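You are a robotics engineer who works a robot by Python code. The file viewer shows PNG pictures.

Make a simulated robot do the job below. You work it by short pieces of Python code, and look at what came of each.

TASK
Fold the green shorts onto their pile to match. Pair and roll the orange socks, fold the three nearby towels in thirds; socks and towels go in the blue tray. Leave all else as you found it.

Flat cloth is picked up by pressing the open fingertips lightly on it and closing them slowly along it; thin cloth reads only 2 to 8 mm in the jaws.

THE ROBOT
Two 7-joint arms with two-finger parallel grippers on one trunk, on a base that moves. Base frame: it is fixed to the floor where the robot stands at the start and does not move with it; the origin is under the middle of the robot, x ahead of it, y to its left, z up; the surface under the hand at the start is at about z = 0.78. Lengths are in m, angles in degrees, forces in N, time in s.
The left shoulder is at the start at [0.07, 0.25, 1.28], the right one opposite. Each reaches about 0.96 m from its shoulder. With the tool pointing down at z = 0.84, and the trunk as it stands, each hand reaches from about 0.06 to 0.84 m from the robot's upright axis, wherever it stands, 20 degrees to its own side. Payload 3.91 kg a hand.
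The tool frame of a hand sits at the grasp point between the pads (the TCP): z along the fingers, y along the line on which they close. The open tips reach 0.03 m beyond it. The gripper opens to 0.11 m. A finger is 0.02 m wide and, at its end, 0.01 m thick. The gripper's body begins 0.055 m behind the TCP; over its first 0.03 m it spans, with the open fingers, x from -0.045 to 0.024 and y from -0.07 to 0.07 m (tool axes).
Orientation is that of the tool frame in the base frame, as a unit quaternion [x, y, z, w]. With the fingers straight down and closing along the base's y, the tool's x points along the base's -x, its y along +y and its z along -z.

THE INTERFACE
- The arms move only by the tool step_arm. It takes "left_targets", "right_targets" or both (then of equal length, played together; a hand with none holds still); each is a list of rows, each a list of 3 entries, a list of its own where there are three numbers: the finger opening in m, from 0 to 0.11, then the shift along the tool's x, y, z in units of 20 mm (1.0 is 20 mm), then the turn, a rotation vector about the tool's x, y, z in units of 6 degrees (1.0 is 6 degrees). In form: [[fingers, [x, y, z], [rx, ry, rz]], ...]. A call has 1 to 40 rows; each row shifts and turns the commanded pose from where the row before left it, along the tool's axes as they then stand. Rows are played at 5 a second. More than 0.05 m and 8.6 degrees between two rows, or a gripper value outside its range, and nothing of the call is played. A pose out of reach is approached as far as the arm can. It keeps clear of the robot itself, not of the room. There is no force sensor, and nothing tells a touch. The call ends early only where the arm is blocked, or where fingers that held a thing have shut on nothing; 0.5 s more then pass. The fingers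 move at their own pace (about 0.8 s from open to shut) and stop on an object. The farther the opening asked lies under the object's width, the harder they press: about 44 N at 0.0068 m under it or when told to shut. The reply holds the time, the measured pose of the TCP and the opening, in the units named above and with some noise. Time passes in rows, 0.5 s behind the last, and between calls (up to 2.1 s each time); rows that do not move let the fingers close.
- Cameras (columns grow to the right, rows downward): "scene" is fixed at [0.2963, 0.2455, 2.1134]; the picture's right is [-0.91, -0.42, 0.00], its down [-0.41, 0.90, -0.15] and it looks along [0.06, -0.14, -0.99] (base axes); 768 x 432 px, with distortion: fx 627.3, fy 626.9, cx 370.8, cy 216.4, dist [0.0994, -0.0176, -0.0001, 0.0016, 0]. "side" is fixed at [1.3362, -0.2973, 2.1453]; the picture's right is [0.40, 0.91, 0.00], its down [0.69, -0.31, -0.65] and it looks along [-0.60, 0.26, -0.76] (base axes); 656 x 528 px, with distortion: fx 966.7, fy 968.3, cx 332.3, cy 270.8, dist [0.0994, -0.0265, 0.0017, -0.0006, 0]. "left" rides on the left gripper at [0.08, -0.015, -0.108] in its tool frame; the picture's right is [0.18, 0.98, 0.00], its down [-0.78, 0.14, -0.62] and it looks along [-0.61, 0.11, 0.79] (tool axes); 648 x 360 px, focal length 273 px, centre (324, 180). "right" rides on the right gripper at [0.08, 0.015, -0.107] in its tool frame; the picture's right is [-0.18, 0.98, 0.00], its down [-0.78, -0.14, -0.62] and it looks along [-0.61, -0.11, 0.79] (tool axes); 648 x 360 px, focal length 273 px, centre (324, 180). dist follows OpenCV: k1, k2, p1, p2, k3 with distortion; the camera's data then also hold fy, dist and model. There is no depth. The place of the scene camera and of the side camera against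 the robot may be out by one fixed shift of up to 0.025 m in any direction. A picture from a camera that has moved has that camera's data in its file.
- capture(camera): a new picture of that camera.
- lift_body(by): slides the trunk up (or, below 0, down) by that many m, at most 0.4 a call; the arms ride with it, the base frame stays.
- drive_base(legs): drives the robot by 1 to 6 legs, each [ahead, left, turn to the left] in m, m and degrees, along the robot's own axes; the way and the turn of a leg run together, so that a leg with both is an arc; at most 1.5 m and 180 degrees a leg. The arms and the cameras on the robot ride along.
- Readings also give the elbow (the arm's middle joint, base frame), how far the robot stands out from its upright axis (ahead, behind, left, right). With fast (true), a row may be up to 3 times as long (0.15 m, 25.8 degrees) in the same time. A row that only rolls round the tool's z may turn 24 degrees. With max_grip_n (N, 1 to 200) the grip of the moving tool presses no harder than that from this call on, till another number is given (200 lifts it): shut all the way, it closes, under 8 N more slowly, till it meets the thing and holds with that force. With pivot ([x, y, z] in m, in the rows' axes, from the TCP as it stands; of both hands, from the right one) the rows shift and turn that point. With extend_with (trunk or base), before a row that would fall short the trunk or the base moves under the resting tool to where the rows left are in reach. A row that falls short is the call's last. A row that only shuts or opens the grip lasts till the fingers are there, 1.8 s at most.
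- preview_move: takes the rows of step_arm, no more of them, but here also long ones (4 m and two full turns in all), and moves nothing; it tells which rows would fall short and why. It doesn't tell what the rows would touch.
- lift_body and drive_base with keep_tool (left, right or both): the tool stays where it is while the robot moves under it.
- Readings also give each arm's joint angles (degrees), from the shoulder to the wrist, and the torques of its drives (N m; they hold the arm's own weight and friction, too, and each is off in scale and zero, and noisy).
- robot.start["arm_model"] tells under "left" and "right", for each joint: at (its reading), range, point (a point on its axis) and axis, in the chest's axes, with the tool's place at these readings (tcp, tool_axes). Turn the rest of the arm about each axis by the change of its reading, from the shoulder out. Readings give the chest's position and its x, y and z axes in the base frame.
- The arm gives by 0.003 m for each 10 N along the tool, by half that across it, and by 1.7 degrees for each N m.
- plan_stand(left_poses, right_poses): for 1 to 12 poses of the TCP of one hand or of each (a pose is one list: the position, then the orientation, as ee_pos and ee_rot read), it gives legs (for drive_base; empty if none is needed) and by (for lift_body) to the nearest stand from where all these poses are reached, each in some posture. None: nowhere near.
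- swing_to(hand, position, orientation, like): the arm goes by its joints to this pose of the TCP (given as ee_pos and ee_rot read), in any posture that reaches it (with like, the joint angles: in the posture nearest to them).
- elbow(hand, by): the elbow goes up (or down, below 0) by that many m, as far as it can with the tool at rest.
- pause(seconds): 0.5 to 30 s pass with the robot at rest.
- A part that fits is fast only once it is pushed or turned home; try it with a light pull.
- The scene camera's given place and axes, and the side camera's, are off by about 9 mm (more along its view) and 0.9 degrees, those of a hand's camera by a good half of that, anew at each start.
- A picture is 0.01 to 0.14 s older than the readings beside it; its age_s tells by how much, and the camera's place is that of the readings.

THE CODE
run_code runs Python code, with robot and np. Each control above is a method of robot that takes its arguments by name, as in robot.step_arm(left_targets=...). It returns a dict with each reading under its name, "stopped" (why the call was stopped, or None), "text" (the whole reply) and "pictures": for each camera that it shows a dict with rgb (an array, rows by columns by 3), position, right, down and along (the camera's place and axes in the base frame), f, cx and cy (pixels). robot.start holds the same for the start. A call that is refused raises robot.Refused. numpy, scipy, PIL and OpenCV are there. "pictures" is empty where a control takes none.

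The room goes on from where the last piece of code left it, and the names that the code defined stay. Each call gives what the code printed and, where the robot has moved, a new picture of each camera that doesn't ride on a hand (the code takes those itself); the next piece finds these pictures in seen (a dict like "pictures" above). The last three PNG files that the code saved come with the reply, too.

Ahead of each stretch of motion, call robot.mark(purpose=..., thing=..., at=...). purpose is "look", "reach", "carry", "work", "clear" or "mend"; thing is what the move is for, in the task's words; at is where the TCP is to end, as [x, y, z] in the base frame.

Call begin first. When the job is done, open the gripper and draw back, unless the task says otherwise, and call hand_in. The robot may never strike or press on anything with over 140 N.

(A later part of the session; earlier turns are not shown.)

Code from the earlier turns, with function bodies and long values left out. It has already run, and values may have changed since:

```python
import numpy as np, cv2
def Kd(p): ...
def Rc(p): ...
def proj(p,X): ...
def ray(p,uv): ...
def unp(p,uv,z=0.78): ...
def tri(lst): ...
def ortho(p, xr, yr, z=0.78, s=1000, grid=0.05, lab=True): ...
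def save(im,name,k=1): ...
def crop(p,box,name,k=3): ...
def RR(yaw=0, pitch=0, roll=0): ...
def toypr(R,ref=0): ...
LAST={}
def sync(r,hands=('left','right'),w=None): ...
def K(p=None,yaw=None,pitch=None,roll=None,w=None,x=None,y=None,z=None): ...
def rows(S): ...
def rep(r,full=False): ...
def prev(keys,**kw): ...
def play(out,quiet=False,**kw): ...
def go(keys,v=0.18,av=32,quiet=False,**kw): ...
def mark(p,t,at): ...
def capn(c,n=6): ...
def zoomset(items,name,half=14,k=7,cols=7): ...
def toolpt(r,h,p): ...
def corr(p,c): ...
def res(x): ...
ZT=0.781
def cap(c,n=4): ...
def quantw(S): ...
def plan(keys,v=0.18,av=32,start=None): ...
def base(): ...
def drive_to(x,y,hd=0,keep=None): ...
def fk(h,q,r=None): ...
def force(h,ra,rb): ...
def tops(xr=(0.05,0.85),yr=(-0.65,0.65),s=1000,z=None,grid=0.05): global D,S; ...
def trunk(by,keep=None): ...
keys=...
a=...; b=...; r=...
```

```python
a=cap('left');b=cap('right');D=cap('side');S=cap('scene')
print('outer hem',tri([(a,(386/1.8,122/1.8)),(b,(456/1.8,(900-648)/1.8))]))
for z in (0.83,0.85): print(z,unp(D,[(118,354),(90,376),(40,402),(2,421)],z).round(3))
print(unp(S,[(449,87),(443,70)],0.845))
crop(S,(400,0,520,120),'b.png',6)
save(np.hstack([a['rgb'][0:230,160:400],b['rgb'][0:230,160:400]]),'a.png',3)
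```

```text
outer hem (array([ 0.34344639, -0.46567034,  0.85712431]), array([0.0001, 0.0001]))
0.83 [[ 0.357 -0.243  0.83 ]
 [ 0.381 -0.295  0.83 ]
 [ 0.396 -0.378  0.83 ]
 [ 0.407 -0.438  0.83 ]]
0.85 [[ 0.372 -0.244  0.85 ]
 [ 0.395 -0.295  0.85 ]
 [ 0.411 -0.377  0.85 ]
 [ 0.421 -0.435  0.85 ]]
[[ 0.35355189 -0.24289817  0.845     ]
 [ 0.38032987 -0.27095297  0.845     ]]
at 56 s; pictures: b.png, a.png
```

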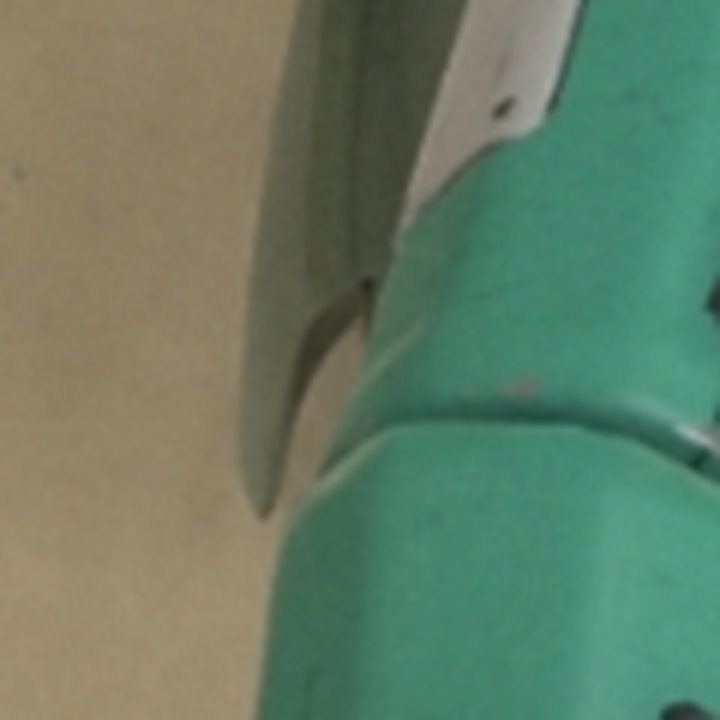

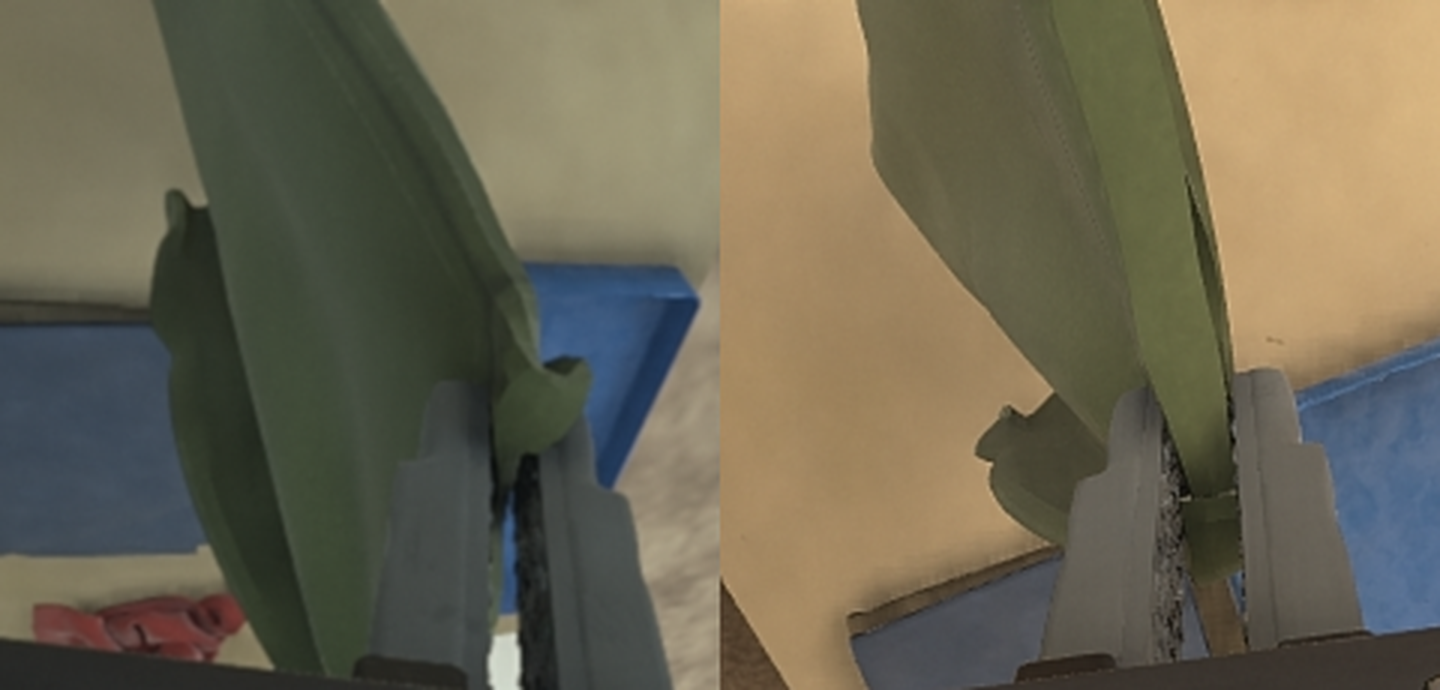

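```python
mark('carry','green shorts',(0.35,-0.685,1.29))
r=drive_to(-0.114,-0.565)
def two(x,y,z,roll,dy=-0.145,dx=0.0,dz=0,**kw): return dict(L=K((x,y,z),roll=roll),R=K((x+dx,y+dy,z+dz),roll=roll),**kw)
k1=[two(0.36,-0.685,1.30,15)]
k2=[two(0.355,-0.68,1.262,12),two(0.31,-0.625,1.215,10)]
k3=[two(0.165,-0.612,1.085,0),two(0.40,-0.612,0.85,-35)]
r=prev(k1+k2+k3,v=0.15)
r=go(k1,v=0.12); rep(r,True); print(r['stands out'])
r=robot.pause(seconds=1.0)
a=cap('left');b=cap('right')
save(np.vstack([a['rgb'],b['rgb']]),'a.png',1.8)
```

```text
base [-0.1169, -0.5608, -0.1] chest [-0.111, -0.5645, 1.4] out [0.53, 0.29, 0.55, 0.54]
t=58.2 stopped=None
 left pos [ 0.38   -0.4817  1.3104] ypr [-90.3  11.8  19.8] w 0.0065 | err [0. 0. 0.] | q [ 120   37 -108  126   90  -64    1]
 right pos [ 0.3795 -0.6271  1.3089] ypr [-90.1 -14.2  19.8] w 0.0112 | err [0. 0. 0.] | q [  87   35  -73  125 -103   90    0]
rows 29 step 1 right hand would fall short: row 14, 15, 16 (row 14: joint 4 at its end (1 is at the shoulder); short by 0.021 m and 1.0 degrees; another posture of the arm reaches the last pose; with extend_with the robot looks for a place from which the rows are in reach)
t=61.2 stopped=None
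 left pos [ 0.3597 -0.6834  1.2995] ypr [-90.1  11.9  15. ] w 0.0065 | err [-0.3  1.6 -0.5] | q [ 116    7 -102  107   95  -65   12]
 right pos [ 0.36   -0.8292  1.2998] ypr [-89.9 -14.2  15.1] w 0.0112 | err [ 0.   0.8 -0.2] | q [ 81  68 -65 129 -89  85 -27]
t=61.2 stopped=None
 left pos [ 0.3597 -0.6834  1.2995] ypr [-90.1  11.9  15. ] w 0.0065 | err [-0.3  1.6 -0.5] | q [ 116    7 -102  107   95  -65   12] elbow [0.315, -0.2841, 1.5721] tq [20.2, 5.33, 10.09, -1.48, -0.37, -0.29, 0.1]
 right pos [ 0.36   -0.8292  1.2998] ypr [-89.9 -14.2  15.1] w 0.0112 | err [ 0.   0.8 -0.2] | q [ 81  68 -65 129 -89  85 -27] elbow [0.1189, -1.1771, 1.3828] tq [14.4, 3.47, 10.2, -0.87, -0.43, -0.04, -0.15]
[0.52, 0.29, 0.35, 0.69]
at 62 s; pictures: scene, side, a.png
```

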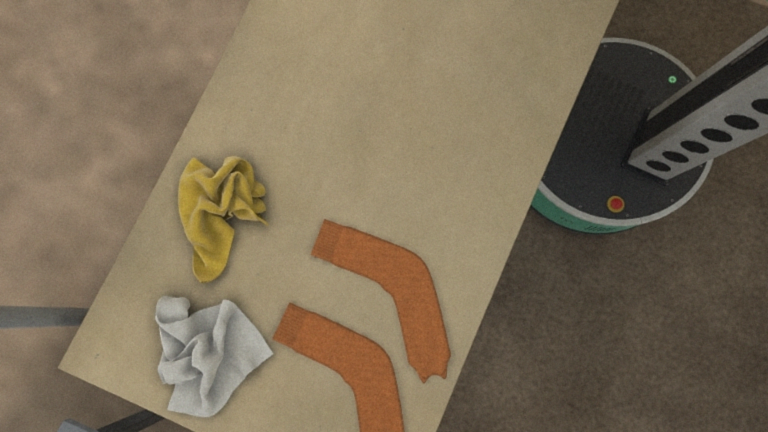

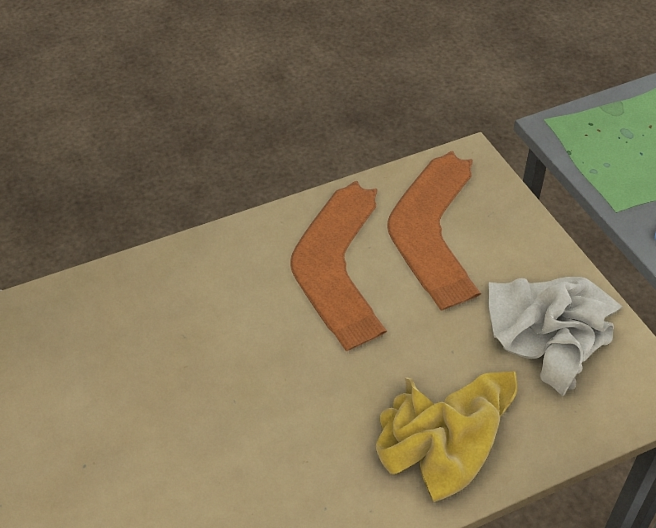

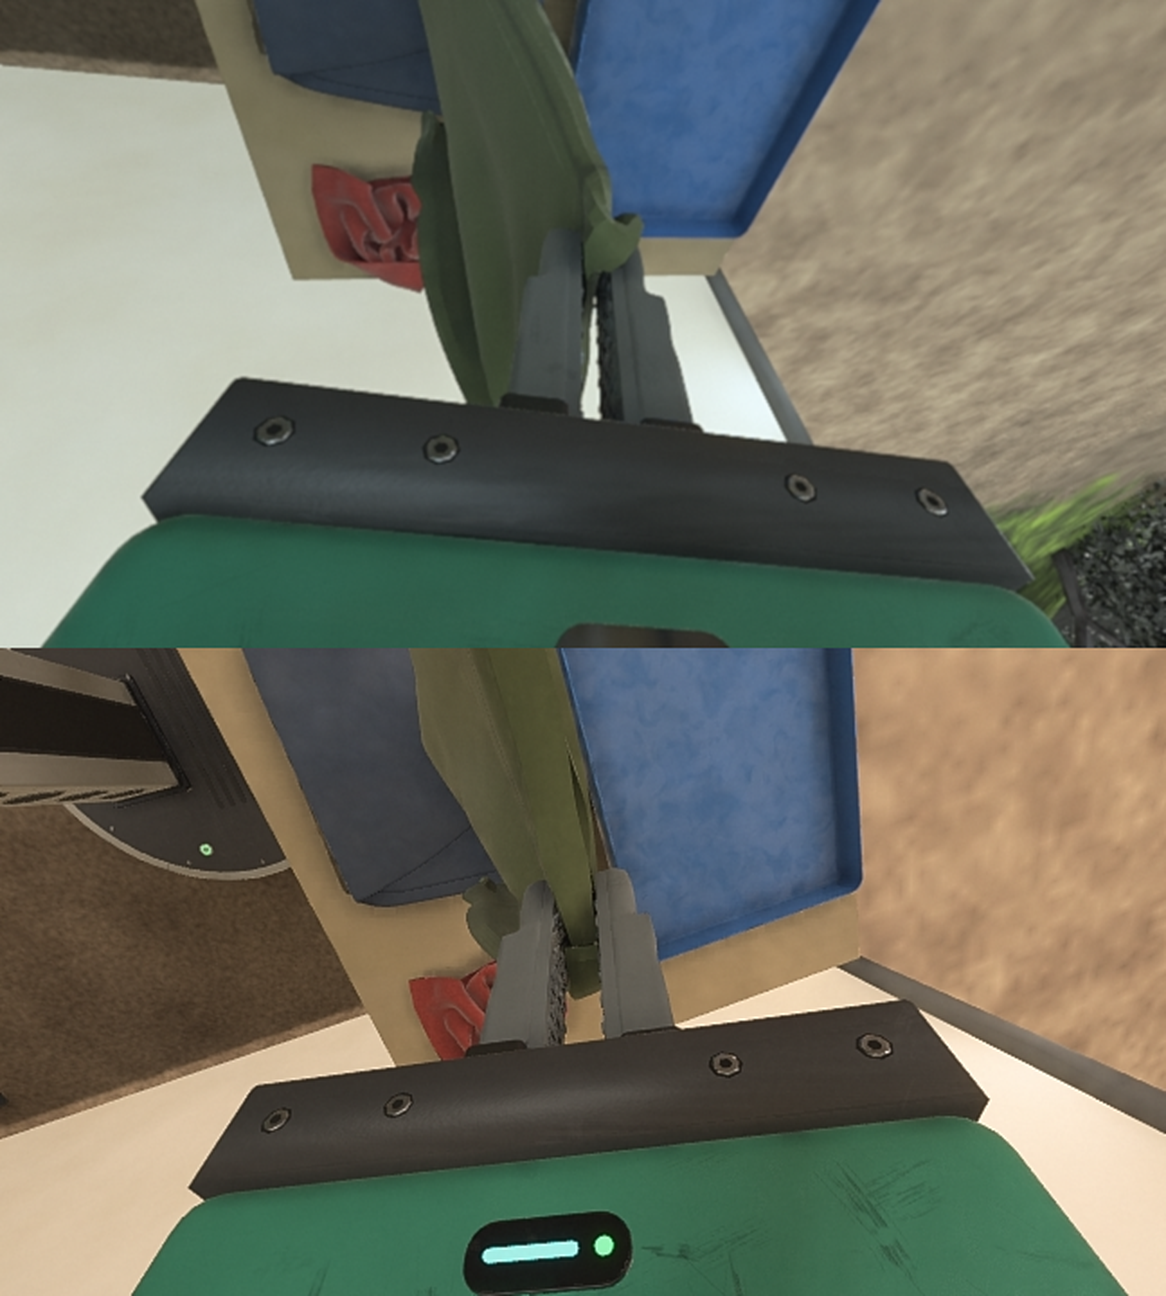

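```python
k2=[two(0.355,-0.68,1.258,12),two(0.305,-0.62,1.205,6)]
k3=[two(0.175,-0.612,1.085,-22),two(0.40,-0.612,0.85,-35)]
r=prev(k2+k3,v=0.15)
mark('work','green shorts',(0.305,-0.62,1.205))
r=go(k2,v=0.08)
a=cap('left');b=cap('right')
save(np.vstack([a['rgb'][:260,80:480],b['rgb'][:260,80:480]]),'a.png',2.6)
```

```text
rows 22 step 1 every row is in reach
t=64.4 stopped=None
 left pos [ 0.3044 -0.6183  1.2048] ypr [-90.5  12.    6.1] w 0.0065 | err [-0.6  1.7 -0.2] | q [ 109   14 -109  120   90  -59   16]
 right pos [ 0.3043 -0.7644  1.2049] ypr [-90.  -14.2   6.1] w 0.0111 | err [-0.7  0.6 -0.1] | q [ 74  61 -73 136 -96  82 -16]
at 64 s; pictures: scene, side, a.png
```

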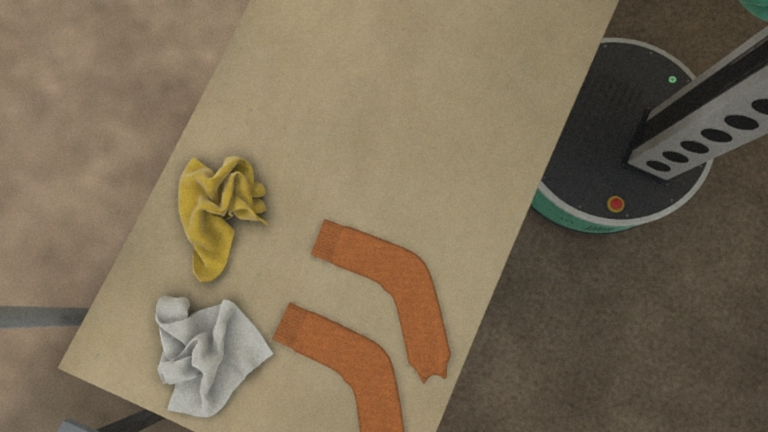

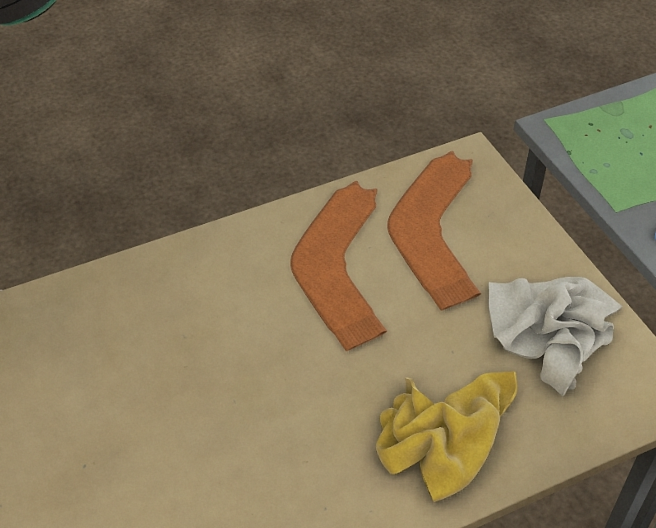

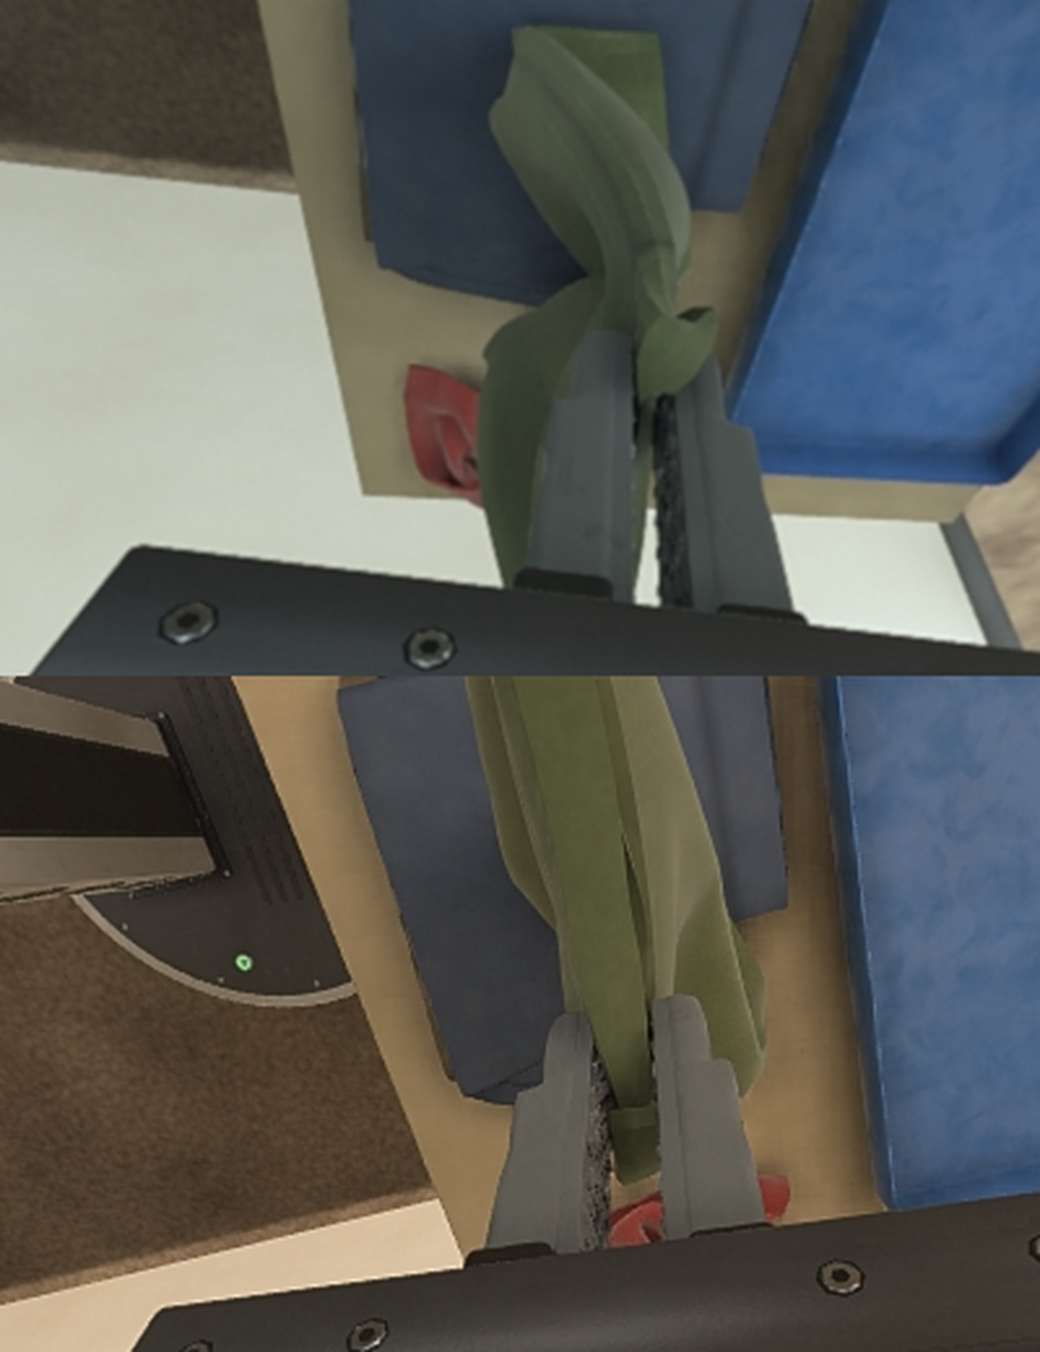

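```python
a=cap('left',10);b=cap('right',10)
print(unp(a,[(332.7,12.7),(278,11)],0.812))
save(np.hstack([ortho(p,(0.1,0.55),(-1.05,-0.55),z=0.803,s=1600,grid=0.05) for p in (a,b)]),'o1.png')
im=b['rgb'][40:200,290:420].astype(float); im2=a['rgb'][0:160,240:370].astype(float)
save(np.clip((np.hstack([im2,im])/255)**0.8*340-20,0,255).astype(np.uint8),'a.png',6)
```

```text
[[ 0.3535312  -0.67811244  0.812     ]
 [ 0.26834132 -0.68962562  0.812     ]]
at 65 s; pictures: o1.png, a.png
```

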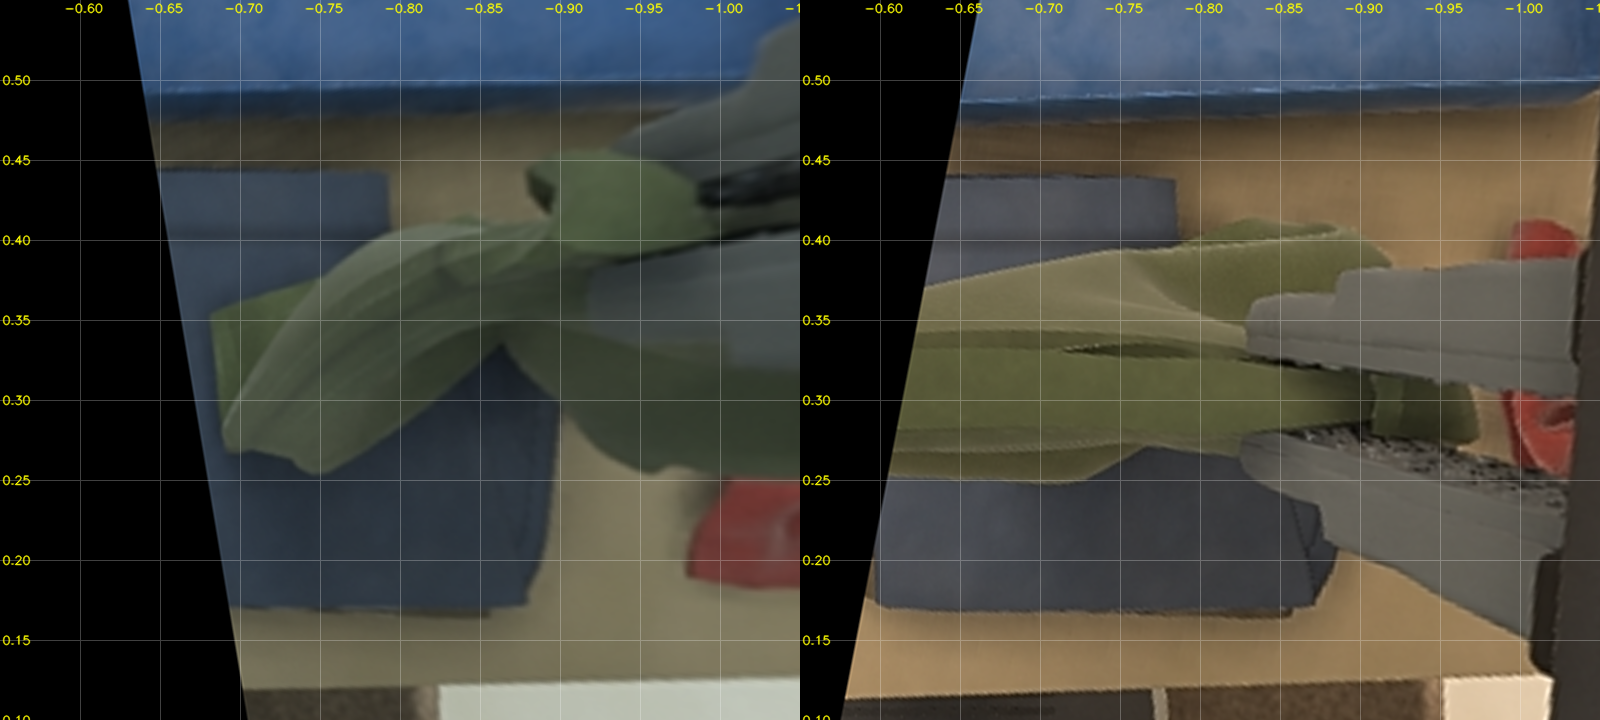

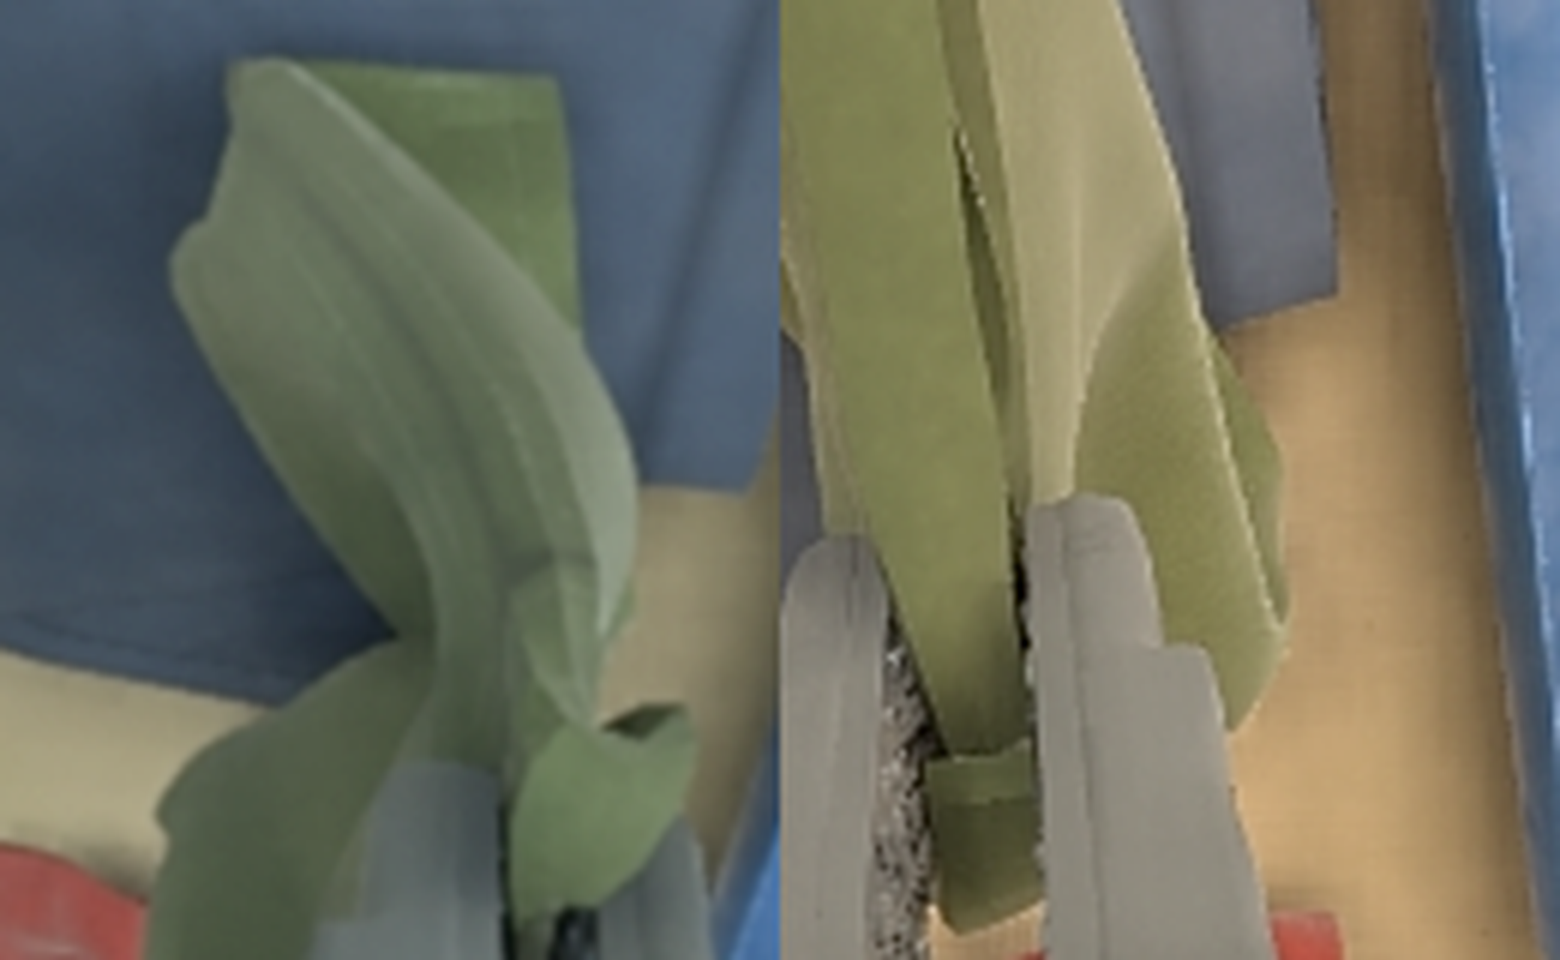

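```python
k1=[two(0.33,-0.66,1.30,6),two(0.18,-0.45,1.295,-18)]
k2=[two(0.185,-0.45,1.25,-18),two(0.39,-0.45,1.05,-18)]
r=prev(k1+k2,v=0.13)
if 'every row' in r['text']:
    mark('mend','green shorts',(0.18,-0.26,1.295))
    r=go(k1,v=0.13)
    r=drive_to(-0.114,-0.37)
    a=cap('left');b=cap('right')
    save(np.vstack([a['rgb'],b['rgb']]),'a.png',1.8)
```

```text
rows 27 step 1 every row is in reach
t=68.6 stopped=None
 left pos [ 0.1799 -0.4454  1.2945] ypr [-90.4  12.  -17.9] w 0.0064 | err [-0.1  4.6 -0.5] | q [111  46 -97 140 124 -73  -4]
 right pos [ 0.1799 -0.5923  1.2957] ypr [-90.2 -14.  -17.9] w 0.0106 | err [-0.1  2.7  0.7] | q [ 86  28 -72 134 -68  86  15]
base [-0.1152, -0.3679, 0.2] chest [-0.1085, -0.3675, 1.3995] out [0.5, 0.29, 0.6, 0.5]
t=70.7 stopped=None
 left pos [ 0.1824 -0.2512  1.2947] ypr [-90.4  12.  -17.9] w 0.0064 | err [0. 0. 0.] | q [111  46 -97 140 124 -73  -4]
 right pos [ 0.1826 -0.398   1.2954] ypr [-90.1 -13.9 -18. ] w 0.0106 | err [0. 0. 0.] | q [ 86  28 -72 134 -68  86  15]
at 71 s; pictures: scene, side, a.png
```

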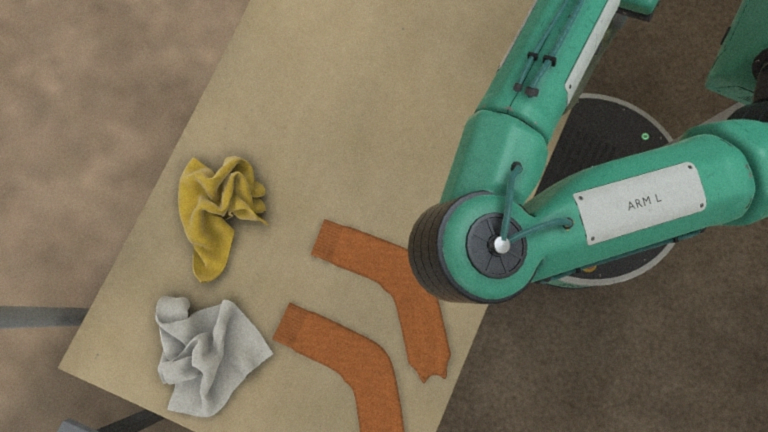

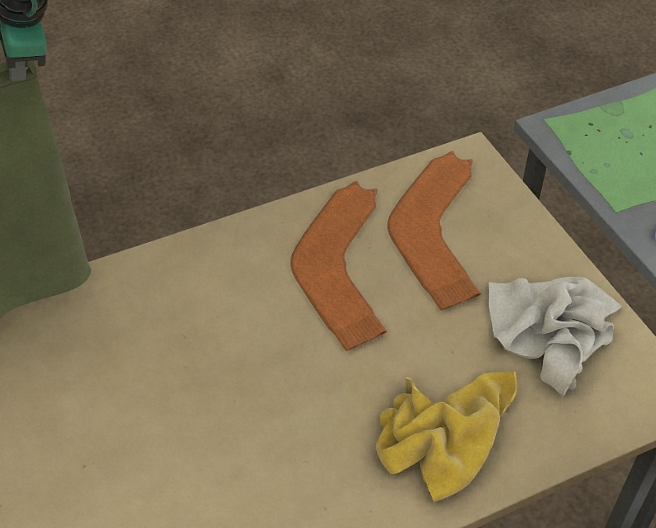

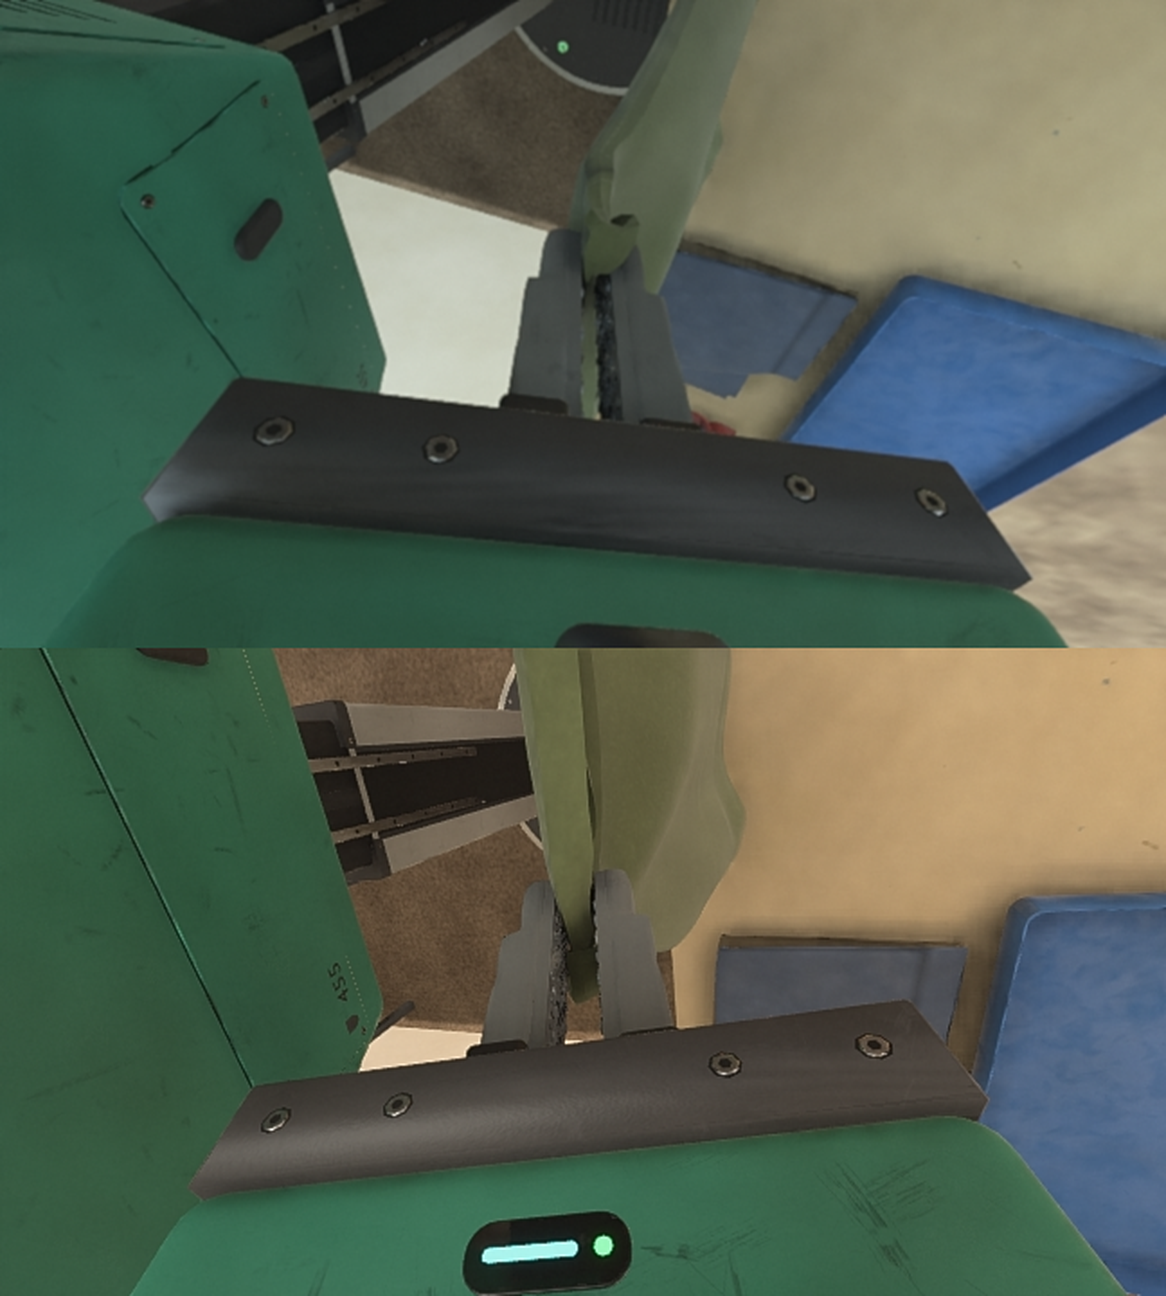

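```python
k2=[two(0.18,-0.251,1.255,-18,dy=-0.146),two(0.255,-0.251,1.195,-12,dy=-0.146),two(0.41,-0.251,1.05,-10,dy=-0.146)]
mark('mend','green shorts',(0.41,-0.251,1.05))
r=go(k2,v=0.13)
a=cap('left');b=cap('right')
save(np.vstack([a['rgb'],b['rgb']]),'a.png',1.8)
```

```text
t=74.8 stopped=None
 left pos [ 0.4096 -0.2529  1.0495] ypr [-90.4  11.9 -10.3] w 0.0064 | err [-0.4 -1.9 -0.5] | q [  88   35 -112  102   99  -61  -30]
 right pos [ 0.4101 -0.3979  1.0499] ypr [-90.1 -13.8  -9.8] w 0.0105 | err [ 0.1 -0.9 -0.1] | q [ 69  27 -88  98 -95  76 -23]
at 75 s; pictures: scene, side, a.png
```

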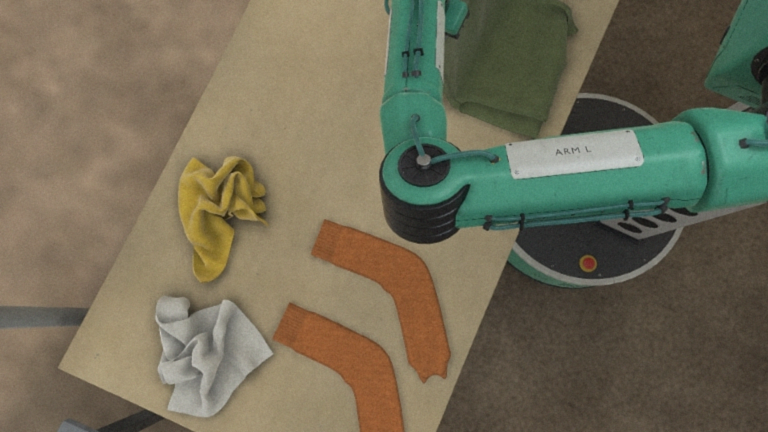

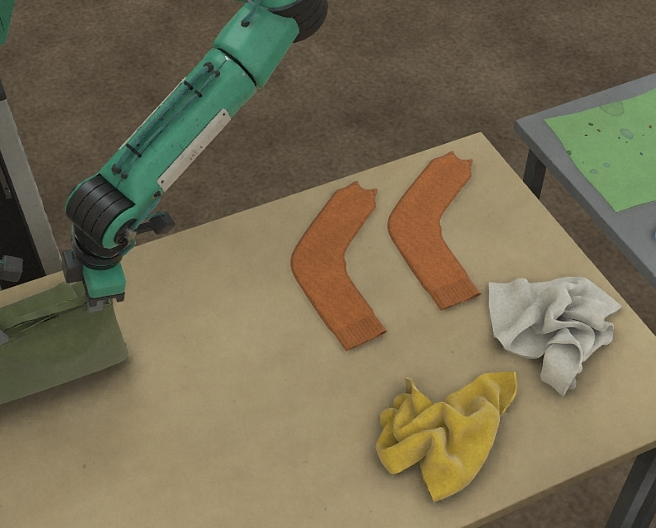

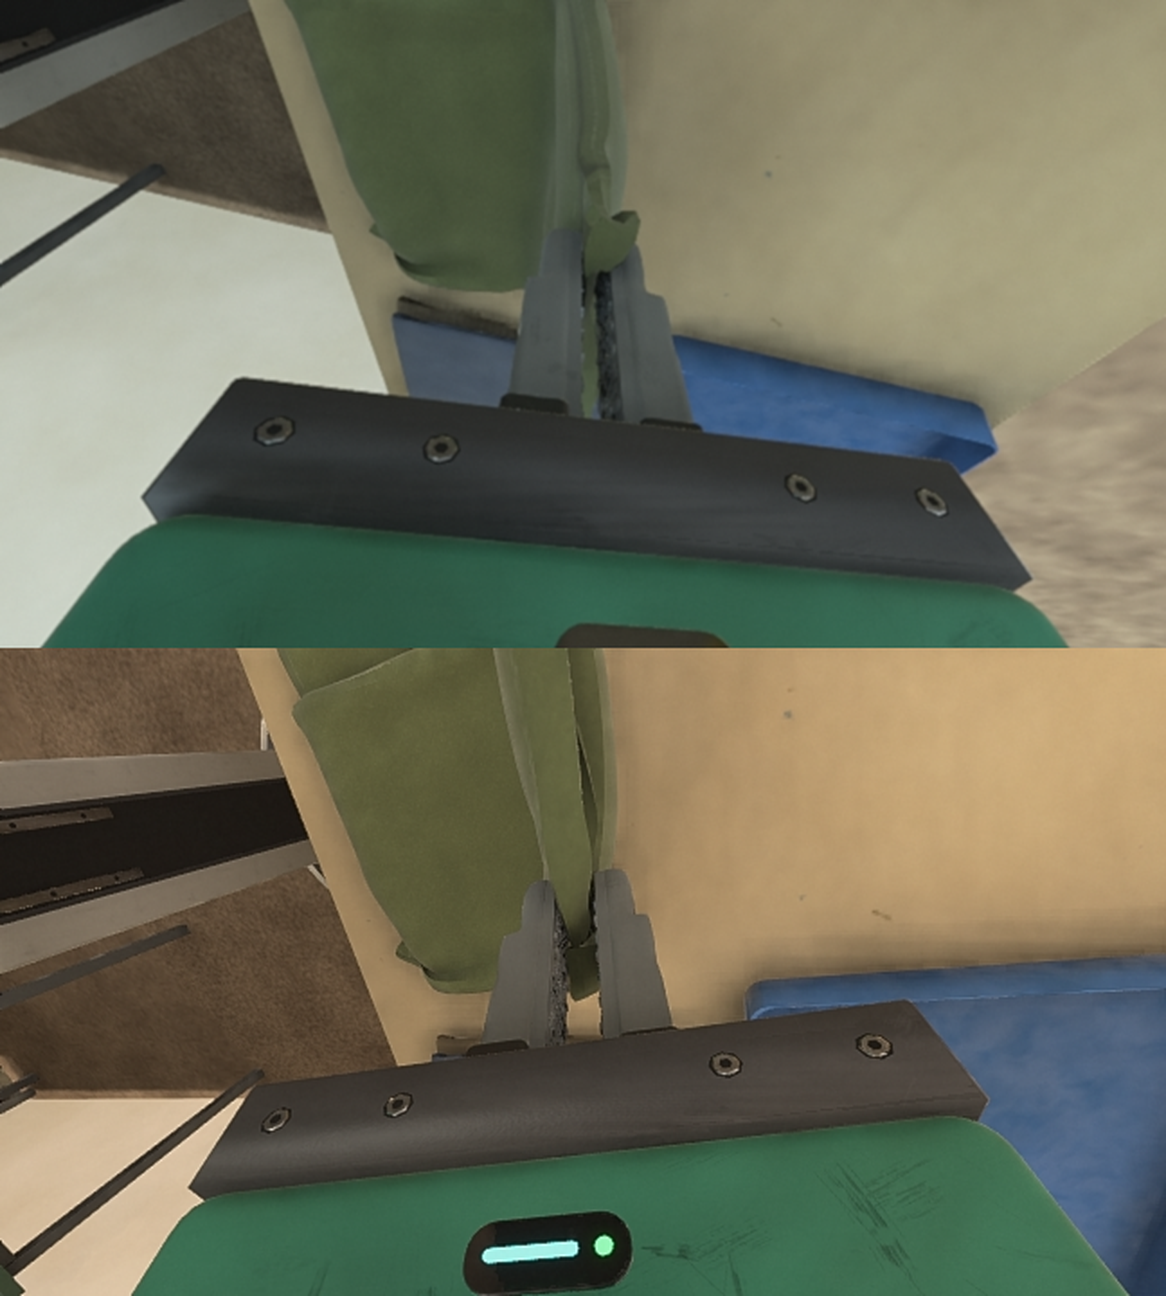

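```python
mark('mend','green shorts',(0.63,-0.25,0.825))
r=trunk(-0.15,keep='both')
r=drive_to(0.0,-0.345,keep='both')
k=[two(0.55,-0.25,0.92,-28,dy=-0.146),two(0.632,-0.25,0.826,-40,dy=-0.146)]
r=prev(k,v=0.13)
S=cap('scene');D=cap('side')
save(np.hstack([ortho(S,(0.08,0.7),(-0.62,-0.1),z=ZT+.005,s=1300),ortho(D,(0.08,0.7),(-0.62,-0.1),z=ZT+.005,s=1300)]),'o1.png')
```

```text
chest [-0.1076, -0.3688, 1.2522]
t=77.6 stopped=None
 left pos [ 0.4103 -0.2533  1.0508] ypr [-90.5  11.9 -10.2] w 0.0064 | err [0. 0. 0.] | q [ 100   38 -105  107  110  -73  -28]
 right pos [ 0.4104 -0.3978  1.0513] ypr [-90.  -13.9  -9.8] w 0.0105 | err [0. 0. 0.] | q [ 80  28 -80 103 -84  86 -17]
base [0.0028, -0.3455, -0.4] chest [0.0047, -0.3467, 1.2486] out [0.49, 0.29, 0.57, 0.53]
t=80.7 stopped=None
 left pos [ 0.4076 -0.253   1.0506] ypr [-90.5  12.  -10.1] w 0.0064 | err [0. 0. 0.] | q [ 102   40 -106  126  105  -67  -10]
 right pos [ 0.4078 -0.3976  1.0504] ypr [-90.  -13.9  -9.7] w 0.0105 | err [0. 0. 0.] | q [ 79  35 -80 124 -86  84  -3]
rows 13 step 1 every row is in reach
at 81 s; pictures: scene, side, o1.png
```

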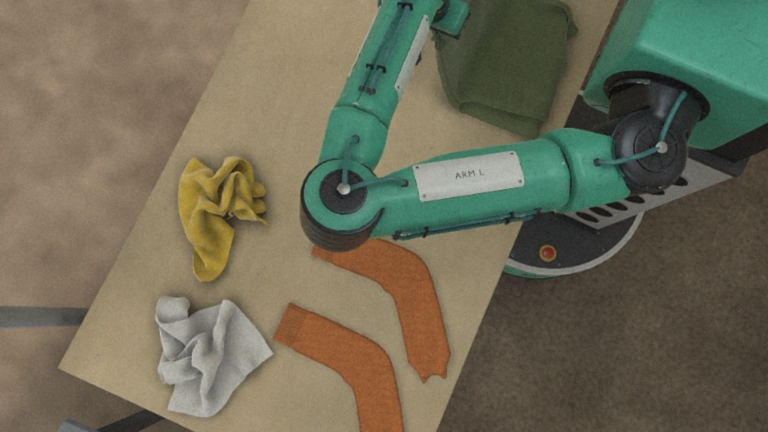

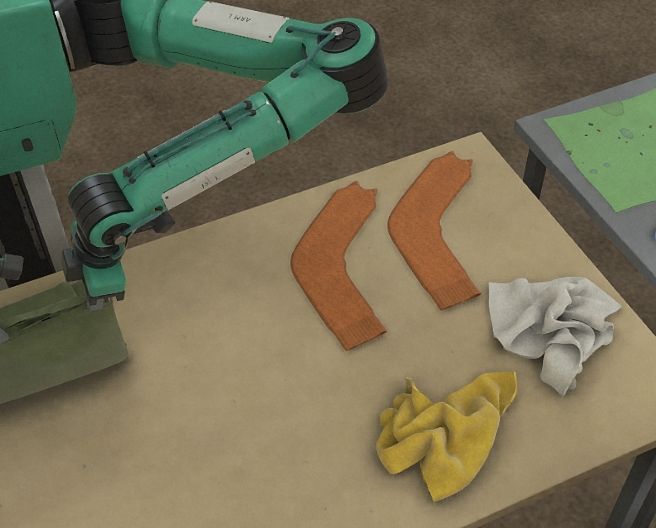

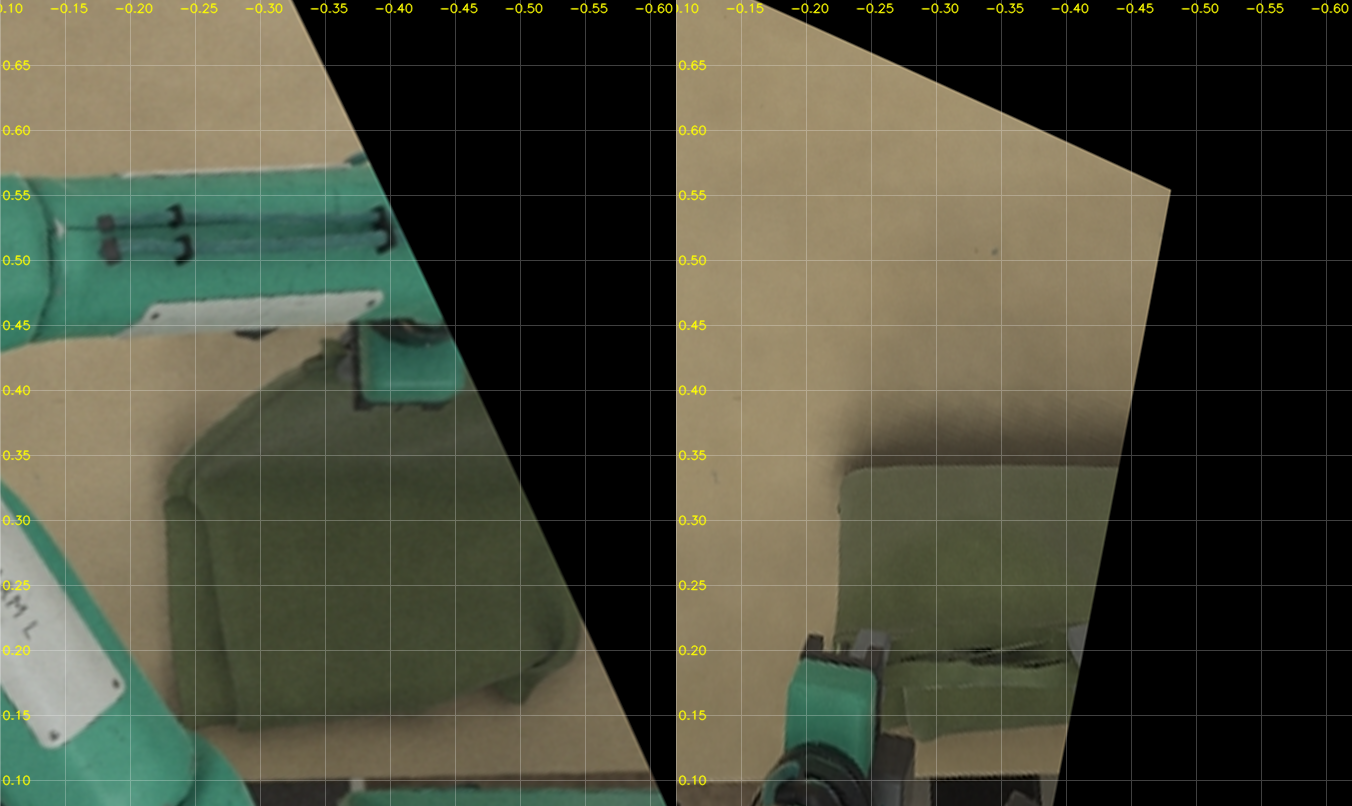

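```python
k=[two(0.55,-0.256,0.90,-28,dy=-0.145),two(0.645,-0.26,0.826,-40,dy=-0.145)]
r=prev(k,v=0.13)
if 'every row' in r['text']:
    mark('mend','green shorts',(0.645,-0.26,0.826))
    r=go(k,v=0.12)
    a=cap('left');b=cap('right')
    save(np.vstack([a['rgb'],b['rgb']]),'a.png',1.8)
    S=cap('scene');D=cap('side')
    save(np.hstack([ortho(S,(0.08,0.7),(-0.62,-0.1),z=ZT+.005,s=1300),ortho(D,(0.08,0.7),(-0.62,-0.1),z=ZT+.005,s=1300)]),'o1.png')
```

```text
rows 13 step 1 every row is in reach
t=83.9 stopped=None
 left pos [ 0.6473 -0.2599  0.8249] ypr [-90.5  12.3 -40. ] w 0.0064 | err [ 2.3  0.1 -1.1] | q [  72    2 -105   26  121 -100  -73]
 right pos [ 0.6466 -0.4044  0.8249] ypr [-89.8 -13.9 -39.8] w 0.0104 | err [ 1.6  0.6 -1.1] | q [ 68  -2 -87  22 -76 103 -72]
at 84 s; pictures: scene, side, a.png, o1.png
```

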